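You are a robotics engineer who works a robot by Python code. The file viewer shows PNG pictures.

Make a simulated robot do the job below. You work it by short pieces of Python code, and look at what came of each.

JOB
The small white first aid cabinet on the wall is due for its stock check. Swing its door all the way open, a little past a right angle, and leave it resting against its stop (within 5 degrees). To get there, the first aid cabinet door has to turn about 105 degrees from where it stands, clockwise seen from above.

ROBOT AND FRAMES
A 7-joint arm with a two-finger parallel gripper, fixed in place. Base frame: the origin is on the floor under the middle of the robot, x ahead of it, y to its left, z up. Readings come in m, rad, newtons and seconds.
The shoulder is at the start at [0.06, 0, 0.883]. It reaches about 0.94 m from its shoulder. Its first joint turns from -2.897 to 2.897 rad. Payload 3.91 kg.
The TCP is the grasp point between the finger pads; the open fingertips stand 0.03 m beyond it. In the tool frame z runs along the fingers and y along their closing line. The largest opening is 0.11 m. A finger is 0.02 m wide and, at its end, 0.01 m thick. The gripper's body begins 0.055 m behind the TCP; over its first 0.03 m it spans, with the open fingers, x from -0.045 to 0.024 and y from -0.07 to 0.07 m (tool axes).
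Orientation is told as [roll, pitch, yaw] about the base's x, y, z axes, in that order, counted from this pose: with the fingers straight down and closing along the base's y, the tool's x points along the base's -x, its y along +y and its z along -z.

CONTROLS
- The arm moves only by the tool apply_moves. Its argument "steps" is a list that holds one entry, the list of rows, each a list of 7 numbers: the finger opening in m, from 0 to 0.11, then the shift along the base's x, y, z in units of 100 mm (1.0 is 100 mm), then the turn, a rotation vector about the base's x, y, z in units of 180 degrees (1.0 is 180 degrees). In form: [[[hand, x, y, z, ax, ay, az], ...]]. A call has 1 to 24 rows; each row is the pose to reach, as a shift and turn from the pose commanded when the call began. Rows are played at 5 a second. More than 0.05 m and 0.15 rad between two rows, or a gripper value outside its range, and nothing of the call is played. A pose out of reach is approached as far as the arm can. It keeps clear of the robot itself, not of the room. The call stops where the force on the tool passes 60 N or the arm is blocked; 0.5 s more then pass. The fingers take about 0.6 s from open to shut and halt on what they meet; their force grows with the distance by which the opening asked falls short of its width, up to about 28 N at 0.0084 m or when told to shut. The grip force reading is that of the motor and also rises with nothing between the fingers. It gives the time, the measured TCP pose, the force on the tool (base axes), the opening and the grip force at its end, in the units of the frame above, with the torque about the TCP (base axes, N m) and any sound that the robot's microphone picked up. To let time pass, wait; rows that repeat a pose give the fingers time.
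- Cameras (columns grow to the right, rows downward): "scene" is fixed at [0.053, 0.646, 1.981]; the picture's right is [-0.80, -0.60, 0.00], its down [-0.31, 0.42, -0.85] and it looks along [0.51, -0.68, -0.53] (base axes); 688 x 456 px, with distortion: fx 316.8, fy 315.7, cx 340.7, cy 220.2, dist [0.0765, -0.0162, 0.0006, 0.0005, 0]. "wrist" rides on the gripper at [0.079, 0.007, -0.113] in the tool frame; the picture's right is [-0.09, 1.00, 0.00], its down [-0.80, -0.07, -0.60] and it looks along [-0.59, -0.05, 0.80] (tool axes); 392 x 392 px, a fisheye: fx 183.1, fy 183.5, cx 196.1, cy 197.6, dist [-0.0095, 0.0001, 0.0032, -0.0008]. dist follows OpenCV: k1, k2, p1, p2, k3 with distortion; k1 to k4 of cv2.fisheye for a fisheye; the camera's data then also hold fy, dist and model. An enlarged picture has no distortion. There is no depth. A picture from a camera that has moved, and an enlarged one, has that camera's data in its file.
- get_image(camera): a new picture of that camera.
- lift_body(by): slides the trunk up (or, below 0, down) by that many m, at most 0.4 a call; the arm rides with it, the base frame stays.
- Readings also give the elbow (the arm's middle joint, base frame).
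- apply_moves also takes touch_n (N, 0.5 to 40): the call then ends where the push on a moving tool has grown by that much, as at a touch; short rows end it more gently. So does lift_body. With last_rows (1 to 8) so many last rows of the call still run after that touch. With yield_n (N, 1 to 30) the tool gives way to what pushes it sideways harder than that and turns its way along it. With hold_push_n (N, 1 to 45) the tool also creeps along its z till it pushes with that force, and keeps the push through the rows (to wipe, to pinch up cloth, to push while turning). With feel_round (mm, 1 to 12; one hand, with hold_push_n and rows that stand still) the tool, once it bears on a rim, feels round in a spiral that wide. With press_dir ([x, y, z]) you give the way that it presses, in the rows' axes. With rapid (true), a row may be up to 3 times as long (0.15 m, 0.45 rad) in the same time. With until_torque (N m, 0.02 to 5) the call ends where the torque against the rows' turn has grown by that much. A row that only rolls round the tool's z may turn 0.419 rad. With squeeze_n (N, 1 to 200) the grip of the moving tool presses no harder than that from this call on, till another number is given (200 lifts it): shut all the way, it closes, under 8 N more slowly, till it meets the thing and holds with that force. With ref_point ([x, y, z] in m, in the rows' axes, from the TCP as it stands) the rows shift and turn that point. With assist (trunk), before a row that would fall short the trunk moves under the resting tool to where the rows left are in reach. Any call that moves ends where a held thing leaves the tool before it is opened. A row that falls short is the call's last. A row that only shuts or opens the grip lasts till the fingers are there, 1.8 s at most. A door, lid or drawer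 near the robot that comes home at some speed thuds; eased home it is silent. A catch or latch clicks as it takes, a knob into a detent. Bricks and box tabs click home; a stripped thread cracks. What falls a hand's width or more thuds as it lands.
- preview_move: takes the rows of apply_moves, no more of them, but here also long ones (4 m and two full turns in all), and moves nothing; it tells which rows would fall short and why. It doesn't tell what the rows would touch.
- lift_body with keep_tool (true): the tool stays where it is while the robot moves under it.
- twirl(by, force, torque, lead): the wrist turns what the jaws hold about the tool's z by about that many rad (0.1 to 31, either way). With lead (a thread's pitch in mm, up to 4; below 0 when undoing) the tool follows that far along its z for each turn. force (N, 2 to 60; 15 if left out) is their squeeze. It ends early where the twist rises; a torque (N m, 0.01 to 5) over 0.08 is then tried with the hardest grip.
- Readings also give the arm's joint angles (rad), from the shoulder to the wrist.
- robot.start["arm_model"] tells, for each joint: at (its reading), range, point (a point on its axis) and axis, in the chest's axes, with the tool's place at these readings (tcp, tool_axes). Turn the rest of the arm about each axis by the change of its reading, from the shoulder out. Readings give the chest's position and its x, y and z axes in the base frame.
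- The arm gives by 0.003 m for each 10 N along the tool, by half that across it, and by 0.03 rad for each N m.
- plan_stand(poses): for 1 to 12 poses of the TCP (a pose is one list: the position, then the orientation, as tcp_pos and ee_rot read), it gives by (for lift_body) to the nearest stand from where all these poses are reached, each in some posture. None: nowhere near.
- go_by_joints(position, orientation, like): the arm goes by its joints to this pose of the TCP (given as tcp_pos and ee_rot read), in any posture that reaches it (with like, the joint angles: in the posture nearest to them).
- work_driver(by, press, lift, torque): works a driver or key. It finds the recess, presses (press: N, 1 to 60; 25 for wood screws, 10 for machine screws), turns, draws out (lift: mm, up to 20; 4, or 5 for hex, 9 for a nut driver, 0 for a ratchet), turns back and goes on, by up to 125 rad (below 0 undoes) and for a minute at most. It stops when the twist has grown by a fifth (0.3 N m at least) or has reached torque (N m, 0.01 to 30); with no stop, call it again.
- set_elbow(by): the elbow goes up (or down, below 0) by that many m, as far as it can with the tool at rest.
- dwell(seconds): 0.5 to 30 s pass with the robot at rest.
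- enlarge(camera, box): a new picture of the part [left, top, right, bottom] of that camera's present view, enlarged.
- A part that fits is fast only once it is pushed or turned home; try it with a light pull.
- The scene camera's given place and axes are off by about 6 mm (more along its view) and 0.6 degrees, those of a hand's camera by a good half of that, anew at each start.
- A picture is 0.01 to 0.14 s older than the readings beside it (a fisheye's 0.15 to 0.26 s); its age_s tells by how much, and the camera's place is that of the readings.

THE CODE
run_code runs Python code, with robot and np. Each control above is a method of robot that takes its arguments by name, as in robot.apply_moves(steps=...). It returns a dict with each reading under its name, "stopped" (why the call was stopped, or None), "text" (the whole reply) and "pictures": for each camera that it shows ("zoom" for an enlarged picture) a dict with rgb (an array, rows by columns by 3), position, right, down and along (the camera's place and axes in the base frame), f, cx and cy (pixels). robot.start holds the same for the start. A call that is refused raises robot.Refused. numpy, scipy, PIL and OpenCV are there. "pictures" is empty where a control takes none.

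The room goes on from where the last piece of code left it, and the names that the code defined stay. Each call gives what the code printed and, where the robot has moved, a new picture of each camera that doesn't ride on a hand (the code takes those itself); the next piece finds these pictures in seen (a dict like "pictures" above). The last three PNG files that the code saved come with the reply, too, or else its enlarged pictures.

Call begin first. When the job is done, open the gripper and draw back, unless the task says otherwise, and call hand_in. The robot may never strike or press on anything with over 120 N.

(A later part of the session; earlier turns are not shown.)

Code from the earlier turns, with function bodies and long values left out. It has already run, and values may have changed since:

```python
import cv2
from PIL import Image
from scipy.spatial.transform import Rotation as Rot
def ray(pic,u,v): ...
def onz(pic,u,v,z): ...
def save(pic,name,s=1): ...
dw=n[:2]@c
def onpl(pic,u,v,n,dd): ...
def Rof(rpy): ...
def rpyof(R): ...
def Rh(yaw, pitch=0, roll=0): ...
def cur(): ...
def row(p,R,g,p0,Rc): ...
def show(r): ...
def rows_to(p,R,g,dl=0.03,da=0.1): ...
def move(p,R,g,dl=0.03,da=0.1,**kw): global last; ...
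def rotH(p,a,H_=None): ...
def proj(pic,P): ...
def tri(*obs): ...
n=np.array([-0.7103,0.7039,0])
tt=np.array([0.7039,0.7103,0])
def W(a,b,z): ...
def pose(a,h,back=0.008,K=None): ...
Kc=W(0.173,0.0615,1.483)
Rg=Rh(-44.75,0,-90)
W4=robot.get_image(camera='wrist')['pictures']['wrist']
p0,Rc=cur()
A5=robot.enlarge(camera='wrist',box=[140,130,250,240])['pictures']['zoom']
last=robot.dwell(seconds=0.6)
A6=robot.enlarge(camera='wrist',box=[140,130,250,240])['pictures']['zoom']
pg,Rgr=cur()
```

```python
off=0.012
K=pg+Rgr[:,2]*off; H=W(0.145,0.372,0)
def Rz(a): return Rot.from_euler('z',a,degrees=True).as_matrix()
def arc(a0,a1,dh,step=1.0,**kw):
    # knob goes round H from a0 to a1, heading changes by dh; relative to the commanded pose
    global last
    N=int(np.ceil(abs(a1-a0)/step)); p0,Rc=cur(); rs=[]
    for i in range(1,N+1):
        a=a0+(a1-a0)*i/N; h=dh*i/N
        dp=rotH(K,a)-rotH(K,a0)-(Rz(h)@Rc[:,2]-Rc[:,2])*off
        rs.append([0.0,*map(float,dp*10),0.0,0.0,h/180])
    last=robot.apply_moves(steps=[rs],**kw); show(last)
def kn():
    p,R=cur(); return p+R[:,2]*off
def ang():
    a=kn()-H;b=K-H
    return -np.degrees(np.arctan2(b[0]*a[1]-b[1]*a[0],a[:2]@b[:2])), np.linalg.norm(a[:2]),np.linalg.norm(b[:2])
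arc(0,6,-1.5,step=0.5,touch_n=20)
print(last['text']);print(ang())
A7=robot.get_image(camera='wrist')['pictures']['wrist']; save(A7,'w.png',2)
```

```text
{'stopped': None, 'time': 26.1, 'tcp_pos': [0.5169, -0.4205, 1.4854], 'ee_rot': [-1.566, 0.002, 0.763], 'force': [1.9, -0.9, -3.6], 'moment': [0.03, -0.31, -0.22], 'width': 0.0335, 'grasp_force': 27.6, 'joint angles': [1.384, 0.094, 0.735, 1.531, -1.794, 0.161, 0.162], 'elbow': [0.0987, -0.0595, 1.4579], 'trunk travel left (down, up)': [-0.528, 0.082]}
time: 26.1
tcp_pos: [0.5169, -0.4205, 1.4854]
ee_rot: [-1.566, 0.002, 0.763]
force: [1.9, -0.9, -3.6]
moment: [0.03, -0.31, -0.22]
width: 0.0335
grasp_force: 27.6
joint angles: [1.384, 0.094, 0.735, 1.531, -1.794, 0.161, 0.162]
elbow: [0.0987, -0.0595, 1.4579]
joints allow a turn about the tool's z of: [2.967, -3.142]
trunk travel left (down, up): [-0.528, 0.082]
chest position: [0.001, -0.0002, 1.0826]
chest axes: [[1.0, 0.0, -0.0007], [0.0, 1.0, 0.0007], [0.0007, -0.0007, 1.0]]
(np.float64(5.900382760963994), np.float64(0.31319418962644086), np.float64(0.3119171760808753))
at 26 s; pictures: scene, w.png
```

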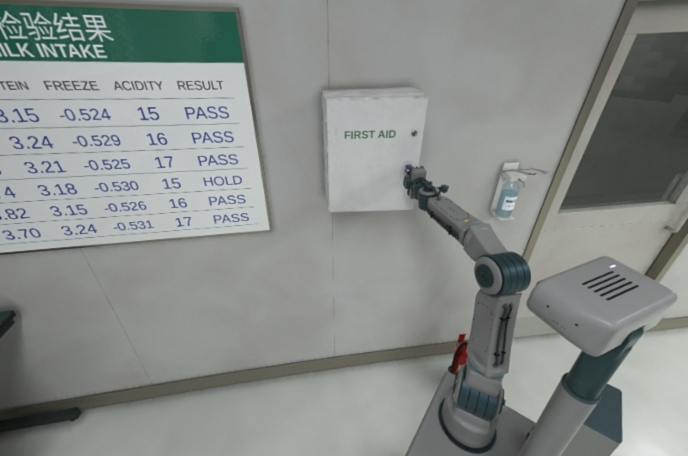

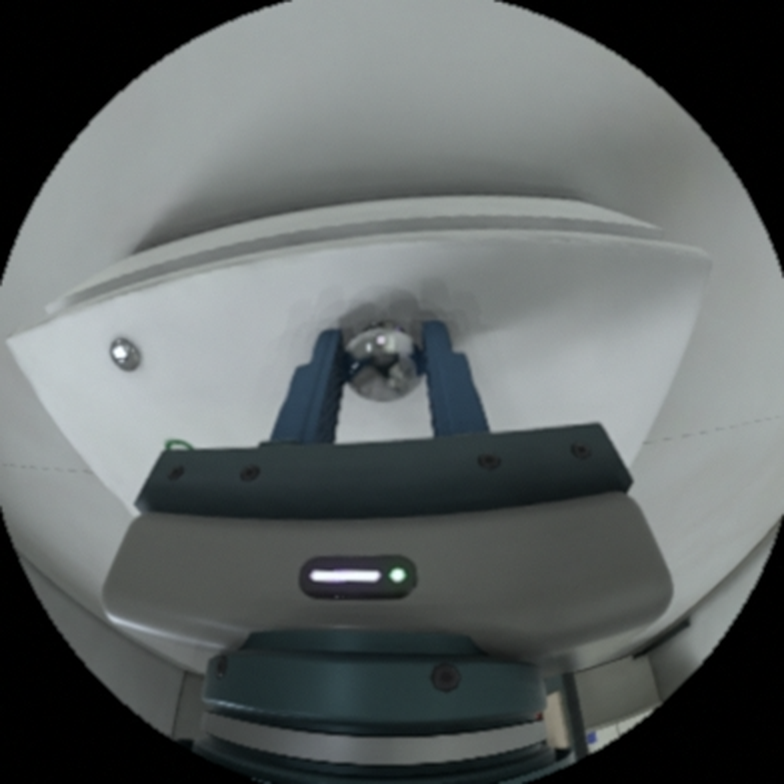

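```python
arc(6,25,-6,step=1,touch_n=12)
print(ang())
A7=robot.get_image(camera='wrist')['pictures']['wrist']; save(A7,'w.png',2)
A6=robot.enlarge(camera='wrist',box=[140,130,250,240])['pictures']['zoom']; save(A6,'a6.png',2)
```

```text
{'stopped': None, 'time': 30.8, 'tcp_pos': [0.4735, -0.3269, 1.4837], 'ee_rot': [-1.566, -0.002, 0.658], 'force': [-2.6, -1.3, 0.1], 'moment': [0.1, 0.05, -0.16], 'width': 0.0335, 'grasp_force': 28.2, 'joint angles': [1.412, -0.218, 0.73, 1.772, -1.573, 0.218, 0.15], 'elbow': [0.0775, 0.0593, 1.4599], 'trunk travel left (down, up)': [-0.528, 0.082]}
(np.float64(24.741900184780853), np.float64(0.3149750360351378), np.float64(0.3119171760808753))
at 31 s; pictures: scene, w.png, a6.png
```

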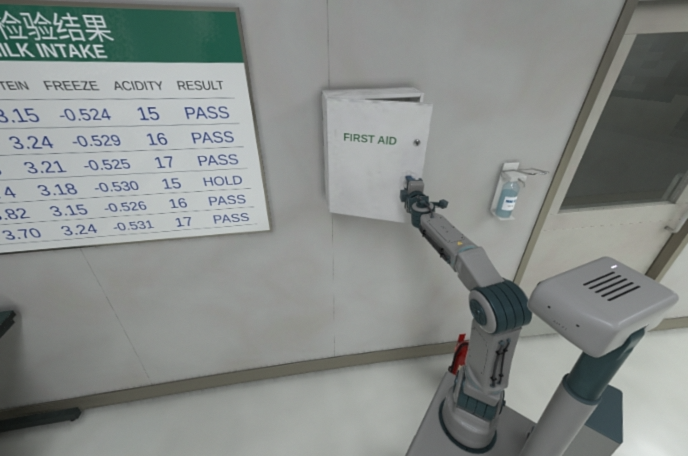

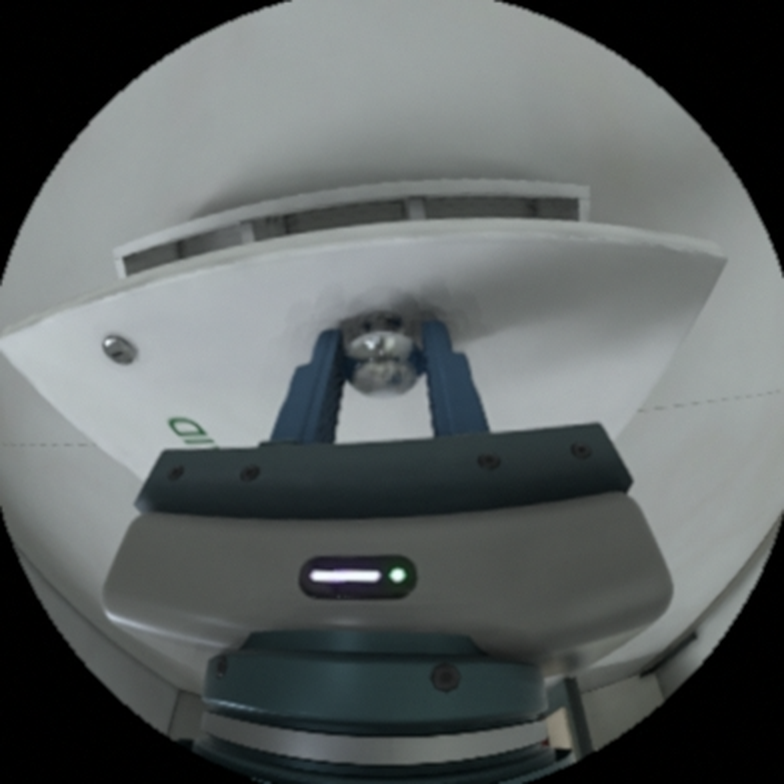

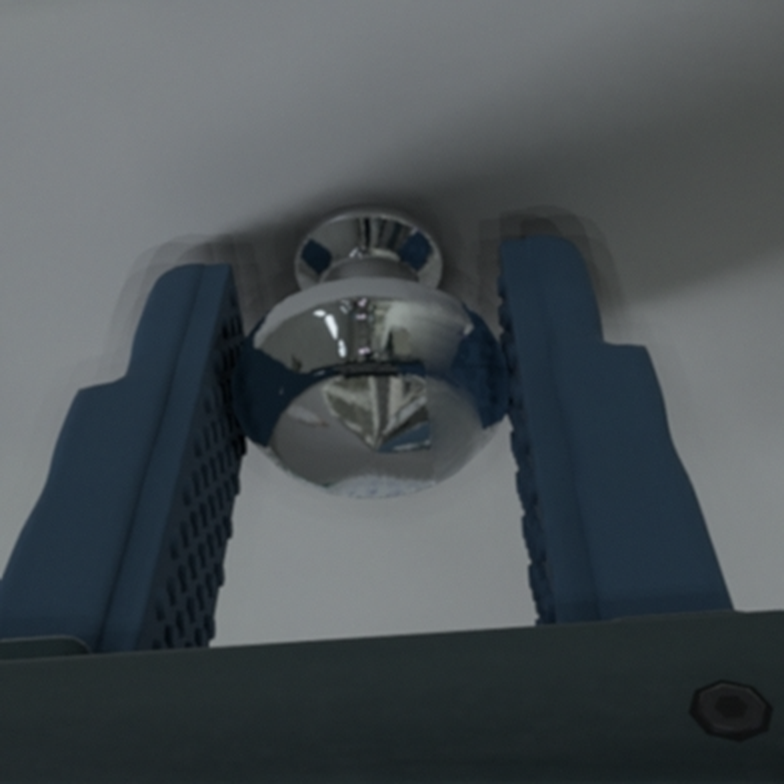

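```python
log=[K.copy(),kn()]
H=W(0.151,0.372,0)
def arc2(da,dh,step=1.0,corr=0.0005,**kw):
    global last
    N=int(np.ceil(abs(da)/step)); p0,Rc=cur(); k0=kn(); rs=[]
    er=(k0-H)*[1,1,0]; er/=np.linalg.norm(er); F=np.array(last['force']); c=np.clip(corr*(F@er),-0.003,0.003); cz=np.clip(corr*F[2],-0.002,0.002)
    for i in range(1,N+1):
        a=da*i/N; h=dh*i/N; s=min(1,i/4)
        dp=rotH(k0+er*c*s,a)-k0-(Rz(h)@Rc[:,2]-Rc[:,2])*off+[0,0,cz*s]
        rs.append([0.0,*map(float,dp*10),0.0,0.0,h/180])
    last=robot.apply_moves(steps=[rs],**kw); show(last); st=last['stopped']
    last=robot.apply_moves(steps=[[[0.0]+[0]*6]*3])
    k1=kn(); er=(k1-H)*[1,1,0]; er/=np.linalg.norm(er); et=np.array([er[1],-er[0],0]); F=np.array(last['force'])
    log.append(k1); print('angle,r,r0',np.round(ang(),4),'Fr,Ft,Fz',round(F@er,1),round(F@et,1),F[2]); return st
st=arc2(17,-5,touch_n=12)
if not st: st=arc2(18,-5,touch_n=12)
A7=robot.get_image(camera='wrist')['pictures']['wrist']; save(A7,'w.png',2)
A6=robot.enlarge(camera='wrist',box=[140,130,250,240])['pictures']['zoom']; save(A6,'a6.png',2)
```

```text
{'stopped': None, 'time': 35.0, 'tcp_pos': [0.4613, -0.2337, 1.4835], 'ee_rot': [-1.568, 0.001, 0.573], 'force': [0.9, -1.4, -3.6], 'moment': [-0.23, -0.26, -0.1], 'width': 0.0335, 'grasp_force': 28.1, 'joint angles': [1.267, -0.382, 0.737, 1.852, -1.295, 0.431, -0.023], 'elbow': [0.0511, 0.1181, 1.4486], 'trunk travel left (down, up)': [-0.528, 0.082]}
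angle,r,r0 [42.1627  0.3128  0.3114] Fr,Ft,Fz 0.1 -1.0 -4.3
{'stopped': None, 'time': 40.2, 'tcp_pos': [0.4803, -0.1348, 1.485], 'ee_rot': [-1.568, 0.005, 0.483], 'force': [2.2, -0.7, 5.6], 'moment': [-0.06, -0.12, -0.11], 'width': 0.0335, 'grasp_force': 28.1, 'joint angles': [1.279, -0.433, 0.991, 1.78, -1.171, 0.77, -0.058], 'elbow': [0.0492, 0.1428, 1.4373], 'trunk travel left (down, up)': [-0.528, 0.082]}
angle,r,r0 [60.5432  0.3126  0.3114] Fr,Ft,Fz -1.8 -0.8 4.9
at 41 s; pictures: scene, w.png, a6.png
```

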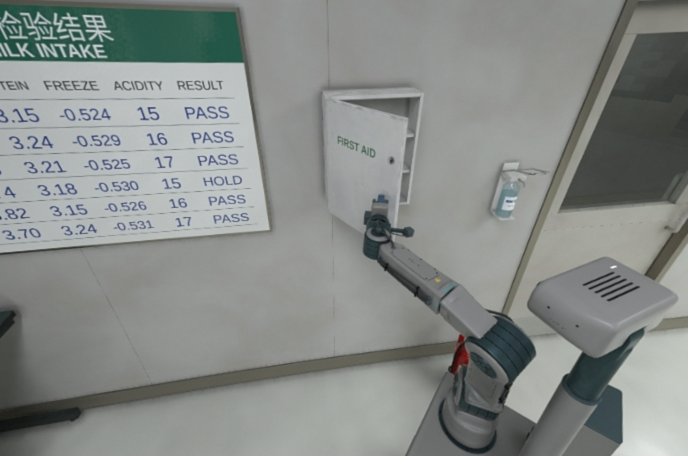

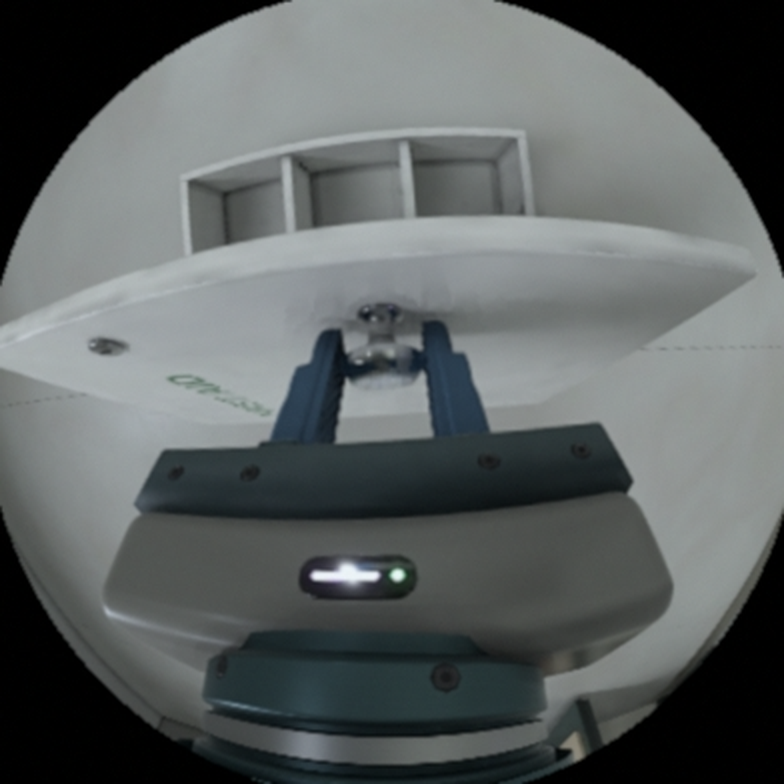

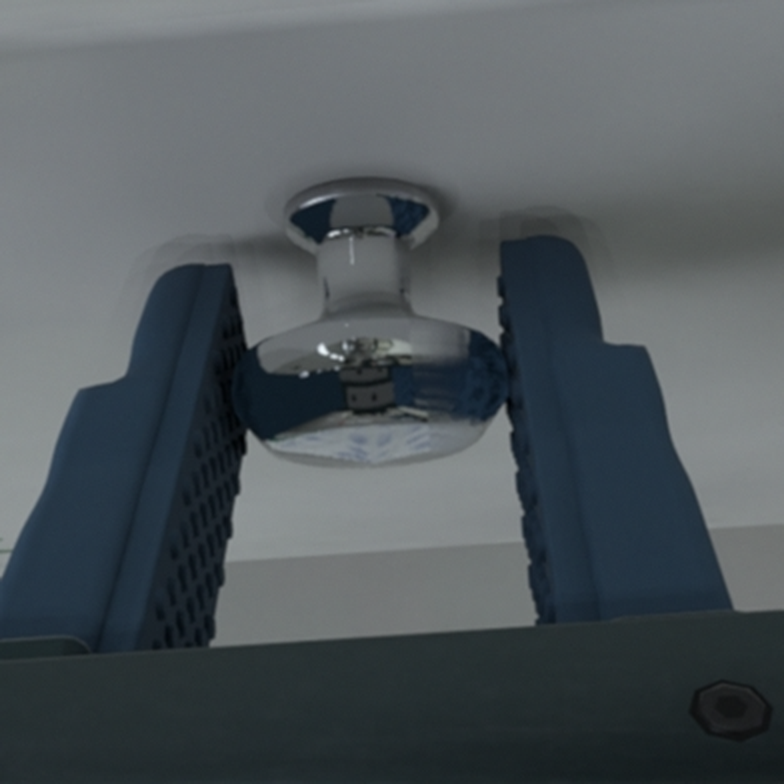

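```python
st=arc2(17,-5,corr=0.00025,touch_n=12)
if not st: st=arc2(16,-5,corr=0.00025,touch_n=12)
A7=robot.get_image(camera='wrist')['pictures']['wrist']; save(A7,'w.png',2)
A6=robot.enlarge(camera='wrist',box=[140,130,250,240])['pictures']['zoom']; save(A6,'a6.png',2)
```

```text
{'stopped': None, 'time': 45.0, 'tcp_pos': [0.5229, -0.0539, 1.484], 'ee_rot': [-1.567, 0.0, 0.395], 'force': [-2.5, 1.6, -0.2], 'moment': [0.02, 0.01, -0.24], 'width': 0.0334, 'grasp_force': 27.5, 'joint angles': [1.571, -0.449, 1.433, 1.562, -1.084, 1.056, -0.08], 'elbow': [0.0954, 0.1596, 1.4255], 'trunk travel left (down, up)': [-0.528, 0.082]}
angle,r,r0 [77.1046  0.3134  0.3114] Fr,Ft,Fz 2.8 -1.6 0.4
{'stopped': None, 'time': 49.6, 'tcp_pos': [0.5856, 0.0112, 1.484], 'ee_rot': [-1.57, 0.003, 0.307], 'force': [-1.3, 2.5, 0.0], 'moment': [0.09, -0.03, -0.1], 'width': 0.0332, 'grasp_force': 27.7, 'joint angles': [1.979, -0.635, 1.747, 1.19, -0.853, 1.23, -0.22], 'elbow': [0.188, 0.1971, 1.3847], 'trunk travel left (down, up)': [-0.528, 0.082]}
angle,r,r0 [93.4746  0.3146  0.3114] Fr,Ft,Fz 2.1 0.4 -0.3
at 50 s; pictures: scene, w.png, a6.png
```

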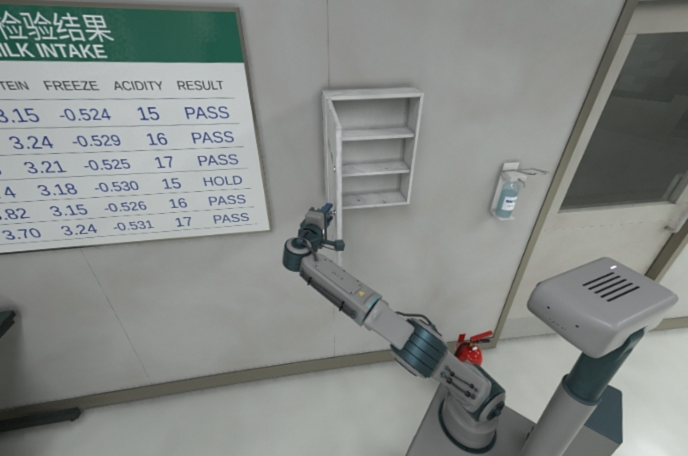

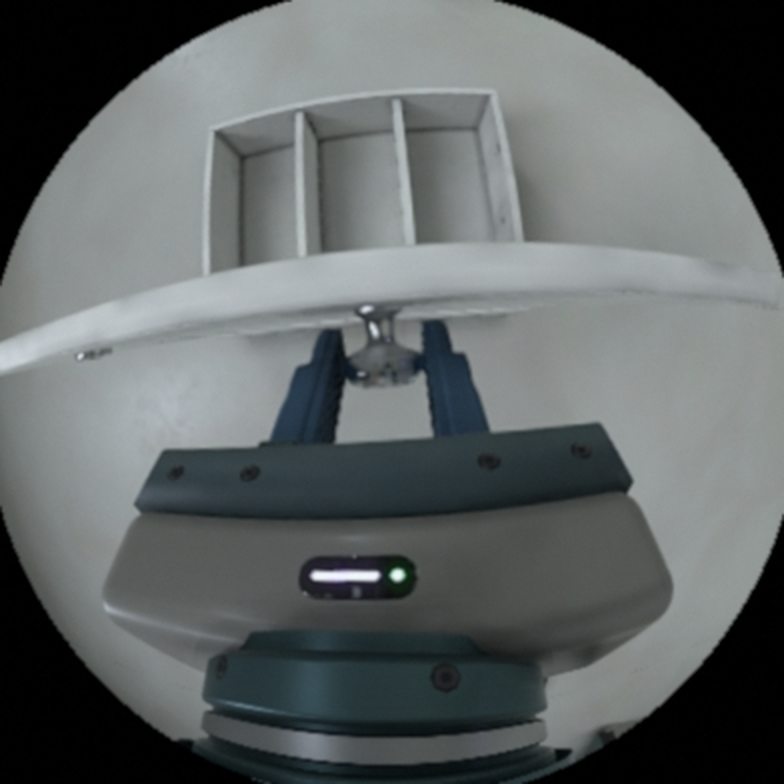

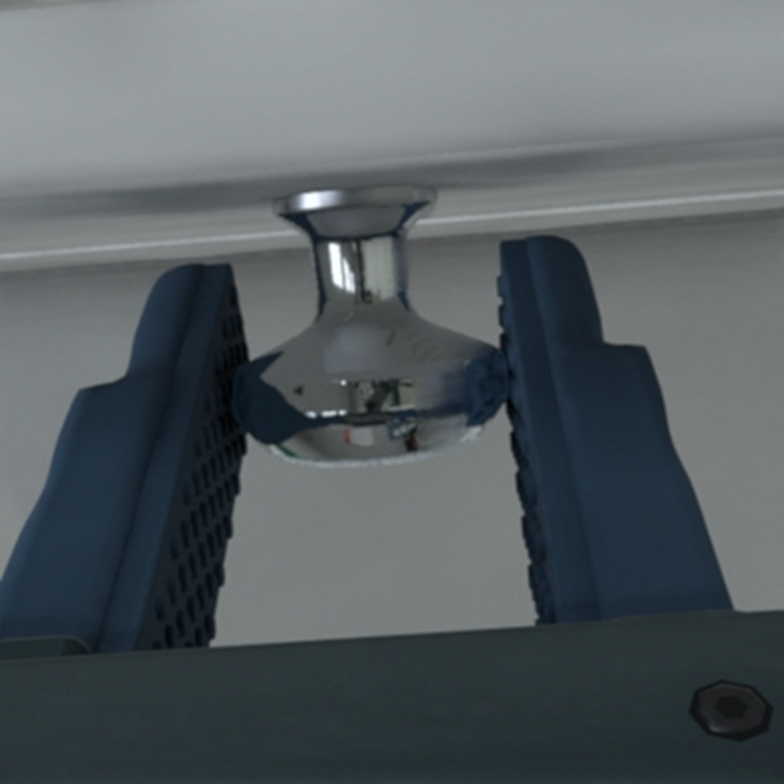

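```python
st=arc2(7,-2,step=0.5,corr=0.0004,touch_n=6)
if not st: st=arc2(7,-2,step=0.3,corr=0.0003,touch_n=4)
print(last['text'])
A7=robot.get_image(camera='wrist')['pictures']['wrist']; save(A7,'w.png',2)
```

```text
{'stopped': None, 'time': 53.6, 'tcp_pos': [0.6168, 0.031, 1.4844], 'ee_rot': [-1.567, -0.001, 0.274], 'force': [-0.2, -1.2, 4.0], 'moment': [0.02, 0.01, -0.19], 'width': 0.0332, 'grasp_force': 27.7, 'joint angles': [2.15, -0.733, 1.829, 0.965, -0.754, 1.323, -0.297], 'elbow': [0.2324, 0.1991, 1.3601], 'trunk travel left (down, up)': [-0.528, 0.082]}
angle,r,r0 [100.1885   0.3135   0.3114] Fr,Ft,Fz -1.1 -0.7 3.4
{'stopped': "stopped in row 20: the force on the tool changed by as much as was asked; the commanded pose now lies on the row's line, as far along as the tool got", 'time': 58.8, 'tcp_pos': [0.6439, 0.0465, 1.4835], 'ee_rot': [-1.566, 0.001, 0.245], 'force': [-0.8, 1.5, 0.6], 'moment': [-0.02, -0.06, 0.01], 'width': 0.0332, 'grasp_force': 27.5, 'joint angles': [2.33, -0.827, 1.894, 0.688, -0.661, 1.443, -0.389], 'elbow': [0.2819, 0.1859, 1.3315], 'trunk travel left (down, up)': [-0.528, 0.082]}
angle,r,r0 [105.8385   0.3145   0.3114] Fr,Ft,Fz 2.3 1.1 0.1
time: 59.5
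tcp_pos: [0.644, 0.0465, 1.4835]
ee_rot: [-1.566, 0.001, 0.245]
force: [0.0, 2.5, 0.1]
mean force: [-1.25, 2.05, -0.18]
moment: [0.02, 0.0, -0.01]
width: 0.0332
grasp_force: 27.4
joint angles: [2.33, -0.827, 1.894, 0.688, -0.661, 1.443, -0.389]
elbow: [0.2819, 0.1859, 1.3315]
joints allow a turn about the tool's z of: [3.665, -2.618]
trunk travel left (down, up): [-0.528, 0.082]
chest position: [0.0004, 0.0001, 1.0819]
chest axes: [[1.0, 0.0, -0.0002], [0.0, 1.0, -0.0006], [0.0002, 0.0006, 1.0]]
at 60 s; pictures: scene, w.png
```

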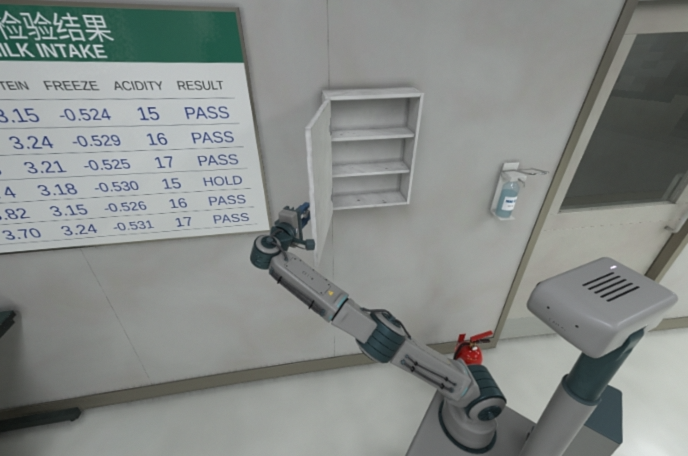

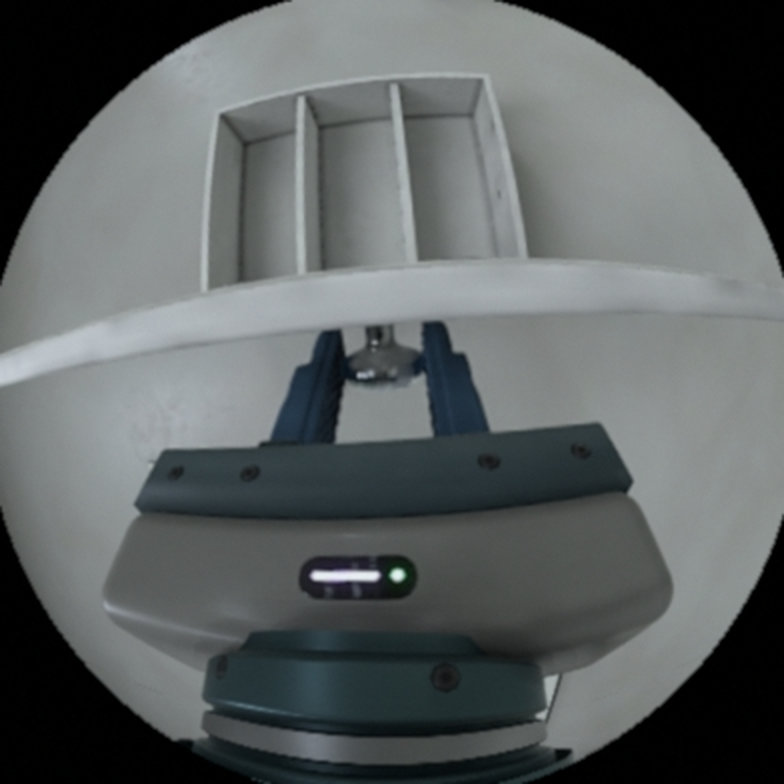

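```python
def probe(d):
    global last
    k1=kn(); er=(k1-H)*[1,1,0]; er/=np.linalg.norm(er); et=np.array([er[1],-er[0],0])
    r=[0.0,*map(float,et*d*10),0,0,0]
    last=robot.apply_moves(steps=[[r]*5]); F=np.array(last.get('mean force',last['force']))
    print(last['stopped'],np.round(ang(),4),'Fr,Ft,Fz',round(F@er,1),round(F@et,1),F[2],last['moment'],last['width']); return F@et
tot=0
for i in range(6):
    f=probe(0.001); tot+=0.001
    if f<-5: break
```

```text
None [105.8384   0.3145   0.3114] Fr,Ft,Fz 2.5 -2.5 -0.08 [-0.01, 0.02, 0.02] 0.0332
None [105.8341   0.3145   0.3114] Fr,Ft,Fz 2.7 -3.9 -0.56 [-0.03, -0.02, 0.01] 0.0332
None [105.8341   0.3145   0.3114] Fr,Ft,Fz 2.7 -5.3 -1.38 [-0.01, -0.01, 0.06] 0.0332
at 63 s; pictures: scene
```

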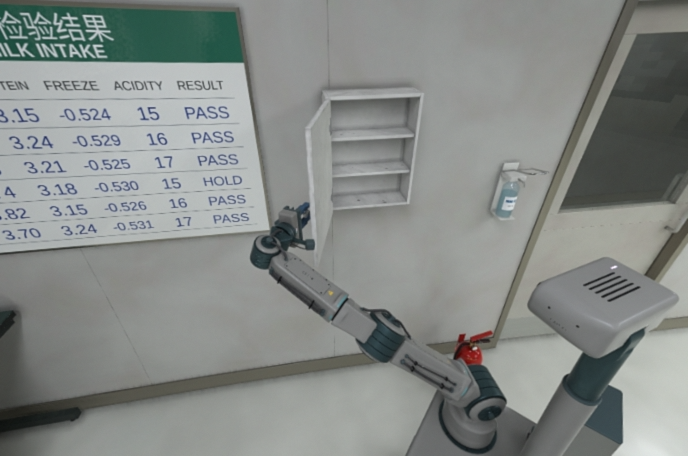

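```python
probe(-0.002)
last=robot.apply_moves(steps=[[[g,0,0,0,0,0,0] for g in (0.03,0.034,0.038,0.045,0.055,0.07,0.07,0.07)]]); show(last)
last=robot.dwell(seconds=1.5); show(last)
A7=robot.get_image(camera='wrist')['pictures']['wrist']; save(A7,'w.png',2)
p0,Rc=cur()
dv=np.array([np.cos(np.radians(112)),np.sin(np.radians(112)),0])
print(robot.preview_move(steps=[[list(map(float,x)) for x in rows_to(p0+dv*0.10,Rc,0.07,0.01,0.1)]])['text'])
```

```text
None [105.8341   0.3145   0.3114] Fr,Ft,Fz 2.4 -2.6 0.02 [-0.01, 0.0, -0.01] 0.0332
{'stopped': None, 'time': 66.5, 'tcp_pos': [0.6449, 0.0457, 1.4845], 'ee_rot': [-1.57, 0.004, 0.25], 'force': [0.6, 0.3, 0.2], 'moment': [0.02, 0.03, 0.01], 'width': 0.0707, 'grasp_force': 0.1, 'joint angles': [2.325, -0.826, 1.888, 0.698, -0.663, 1.431, -0.391], 'elbow': [0.2826, 0.1847, 1.3317], 'trunk travel left (down, up)': [-0.528, 0.082]}
{'stopped': None, 'time': 68.0, 'tcp_pos': [0.645, 0.0456, 1.4845], 'ee_rot': [-1.57, 0.004, 0.25], 'force': [-0.1, 1.0, -0.5], 'moment': [-0.01, 0.0, -0.02], 'width': 0.0707, 'grasp_force': 0.0, 'joint angles': [2.325, -0.826, 1.888, 0.698, -0.663, 1.431, -0.391], 'elbow': [0.2826, 0.1847, 1.3317], 'trunk travel left (down, up)': [-0.528, 0.082]}
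every row is in reach
at 68 s; pictures: scene, w.png
```

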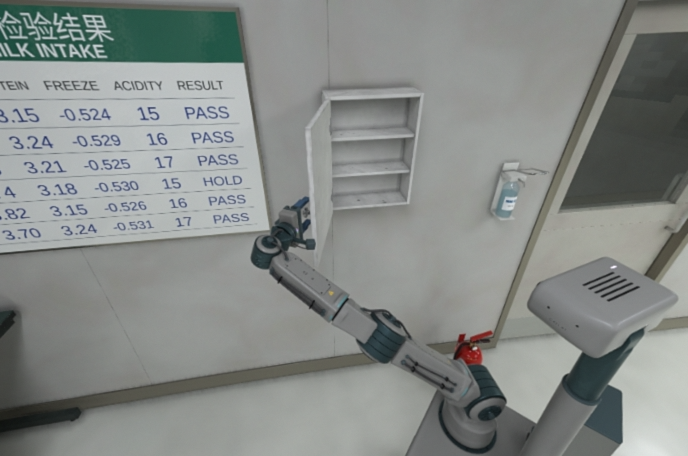

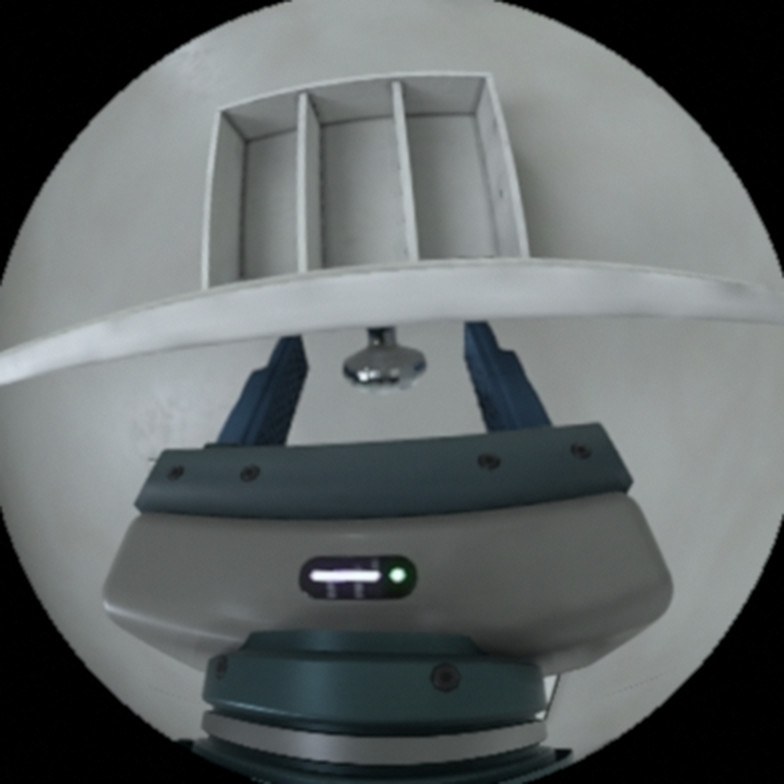

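```python
Wb=A7
move(p0+dv*0.10+[0,0,-0.0],Rc,0.07,0.008,0.1,touch_n=4)
last=robot.dwell(seconds=0.6)
A8=robot.get_image(camera='wrist')['pictures']['wrist']; save(A8,'w.png',2)
p0,Rc=cur()
print(robot.preview_move(steps=[[list(map(float,x)) for x in rows_to(np.array([0.46,0.20,1.46]),Rh(-55,0,-90),0.07,0.02,0.1)]])['text'])
```

```text
{'stopped': None, 'time': 72.5, 'tcp_pos': [0.6078, 0.1392, 1.4849], 'ee_rot': [-1.57, 0.004, 0.25], 'force': [-1.0, 0.2, -0.3], 'moment': [0.02, 0.01, -0.01], 'width': 0.0707, 'grasp_force': 0.0, 'joint angles': [2.238, -0.883, 1.852, 0.552, -0.634, 1.628, -0.449], 'elbow': [0.2734, 0.2138, 1.3154], 'trunk travel left (down, up)': [-0.528, 0.082]}
every row is in reach
at 73 s; pictures: scene, w.png
```

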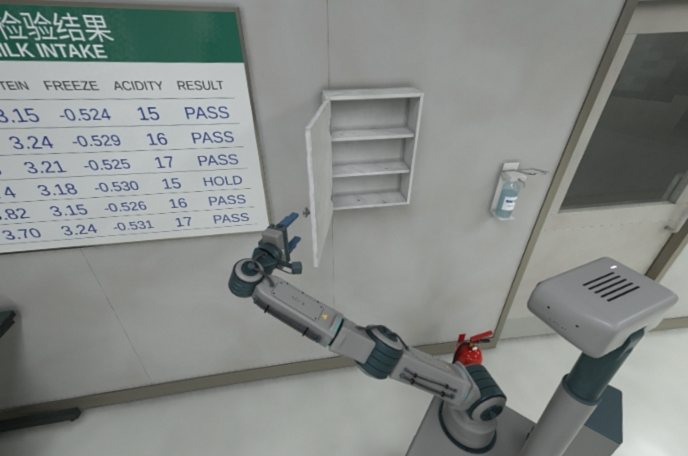

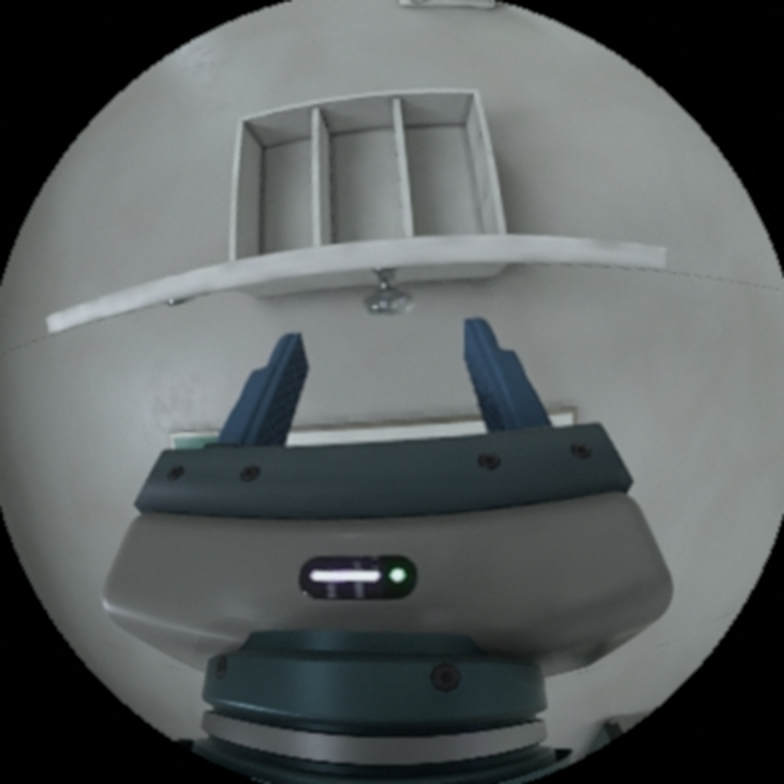

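```python
move(np.array([0.46,0.20,1.46]),Rh(-55,0,-90),0.09,0.02,0.1)
last=robot.dwell(seconds=5); show(last)
Z2=robot.enlarge(camera='scene',box=[270,75,450,275])['pictures']['zoom']
im=np.array(Z2['rgb']).astype('uint8').copy()
for a,c in((100,(255,0,0)),(105.8,(0,200,0))):
    for z in(1.762,1.309):
        q=proj(Z2,rotH(W(0.149,0.021,z),a)); cv2.circle(im,(int(round(q[0])),int(round(q[1]))),2,c,-1)
Image.fromarray(im).resize((im.shape[1]*2,im.shape[0]*2),Image.LANCZOS).save('z.png')
A9=robot.get_image(camera='wrist')['pictures']['wrist']; save(A9,'w.png',2)
print('knob predicted in wrist (x2):',proj(A9,log[-1])*2,' at 100.8 deg:',proj(A9,rotH(log[-1],-5))*2, 'A8',proj(A8,log[-1])*2)
```

```text
{'stopped': None, 'time': 75.4, 'tcp_pos': [0.4598, 0.1988, 1.4583], 'ee_rot': [-1.568, 0.003, 0.61], 'force': [1.0, 0.4, 0.4], 'moment': [-0.06, -0.01, 0.01], 'width': 0.0904, 'grasp_force': 0.0, 'joint angles': [1.257, -0.606, 1.571, 1.45, -0.937, 1.347, -0.103], 'elbow': [0.0291, 0.217, 1.3936], 'trunk travel left (down, up)': [-0.528, 0.082]}
{'stopped': None, 'time': 80.4, 'tcp_pos': [0.4589, 0.2006, 1.4582], 'ee_rot': [-1.57, 0.001, 0.608], 'force': [-0.5, -1.1, -0.4], 'moment': [-0.02, 0.0, 0.03], 'width': 0.0904, 'grasp_force': 0.0, 'joint angles': [1.26, -0.607, 1.574, 1.447, -0.935, 1.349, -0.105], 'elbow': [0.0298, 0.2201, 1.391], 'trunk travel left (down, up)': [-0.528, 0.082]}
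knob predicted in wrist (x2): [372.43361123 301.53486699]  at 100.8 deg: [369.34267105 277.84504974] A8 [394.98558464 303.28174975]
at 80 s; pictures: scene, z.png, w.png
```

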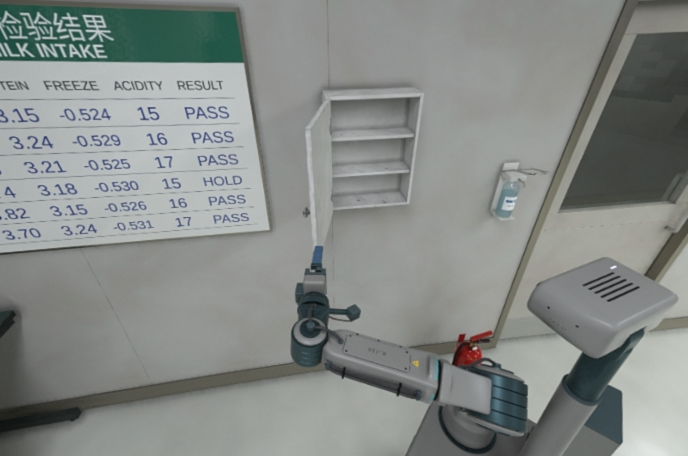

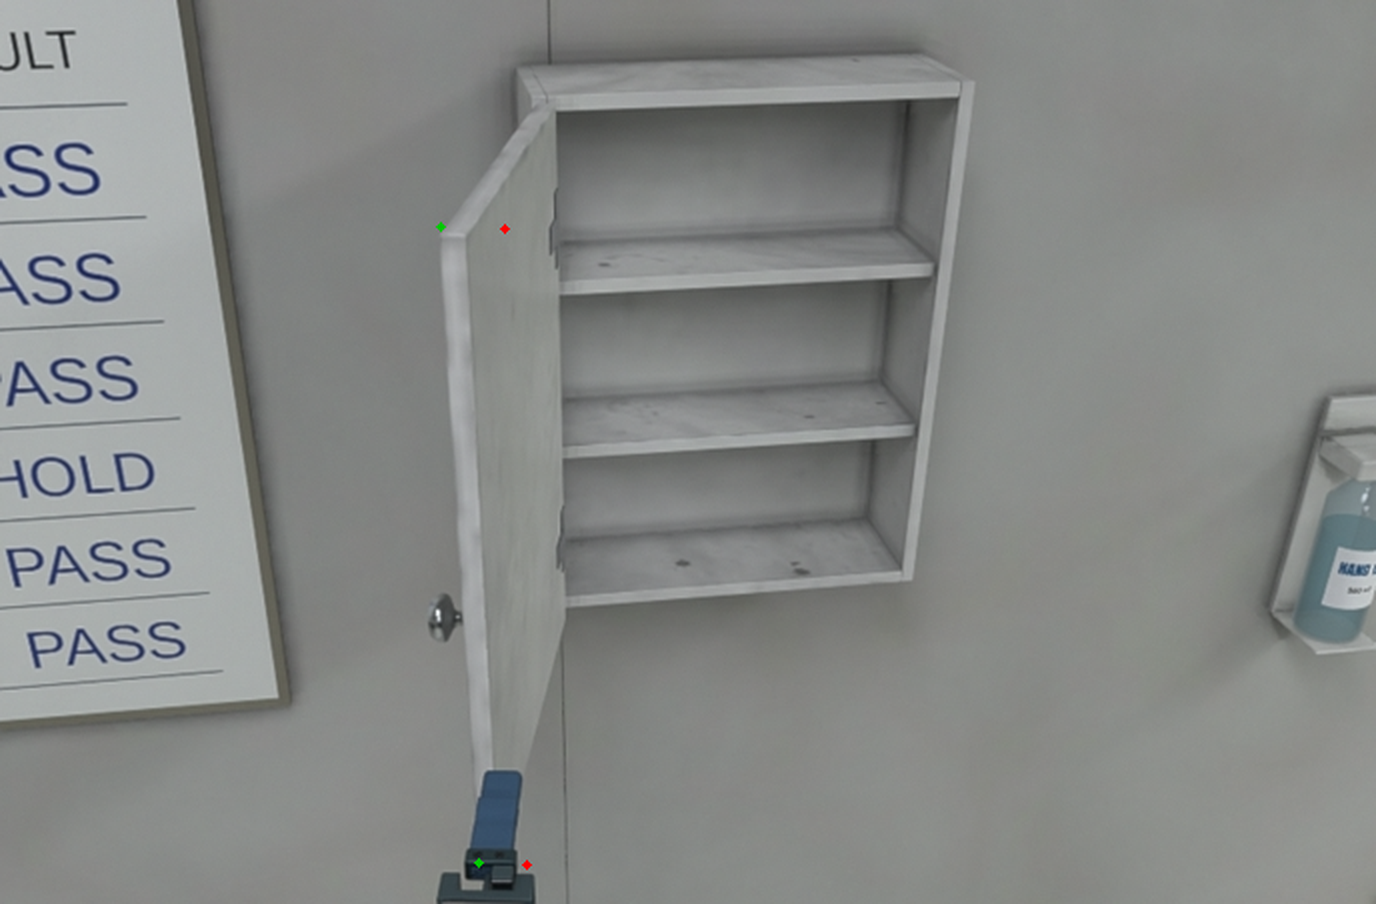

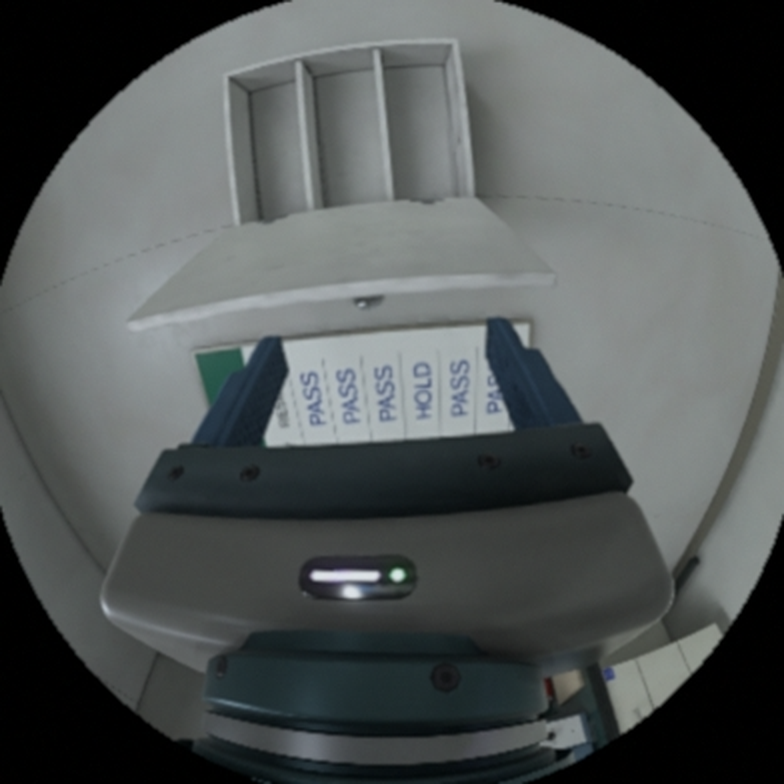

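Request:
hand_in()

```text
Handed in.
```

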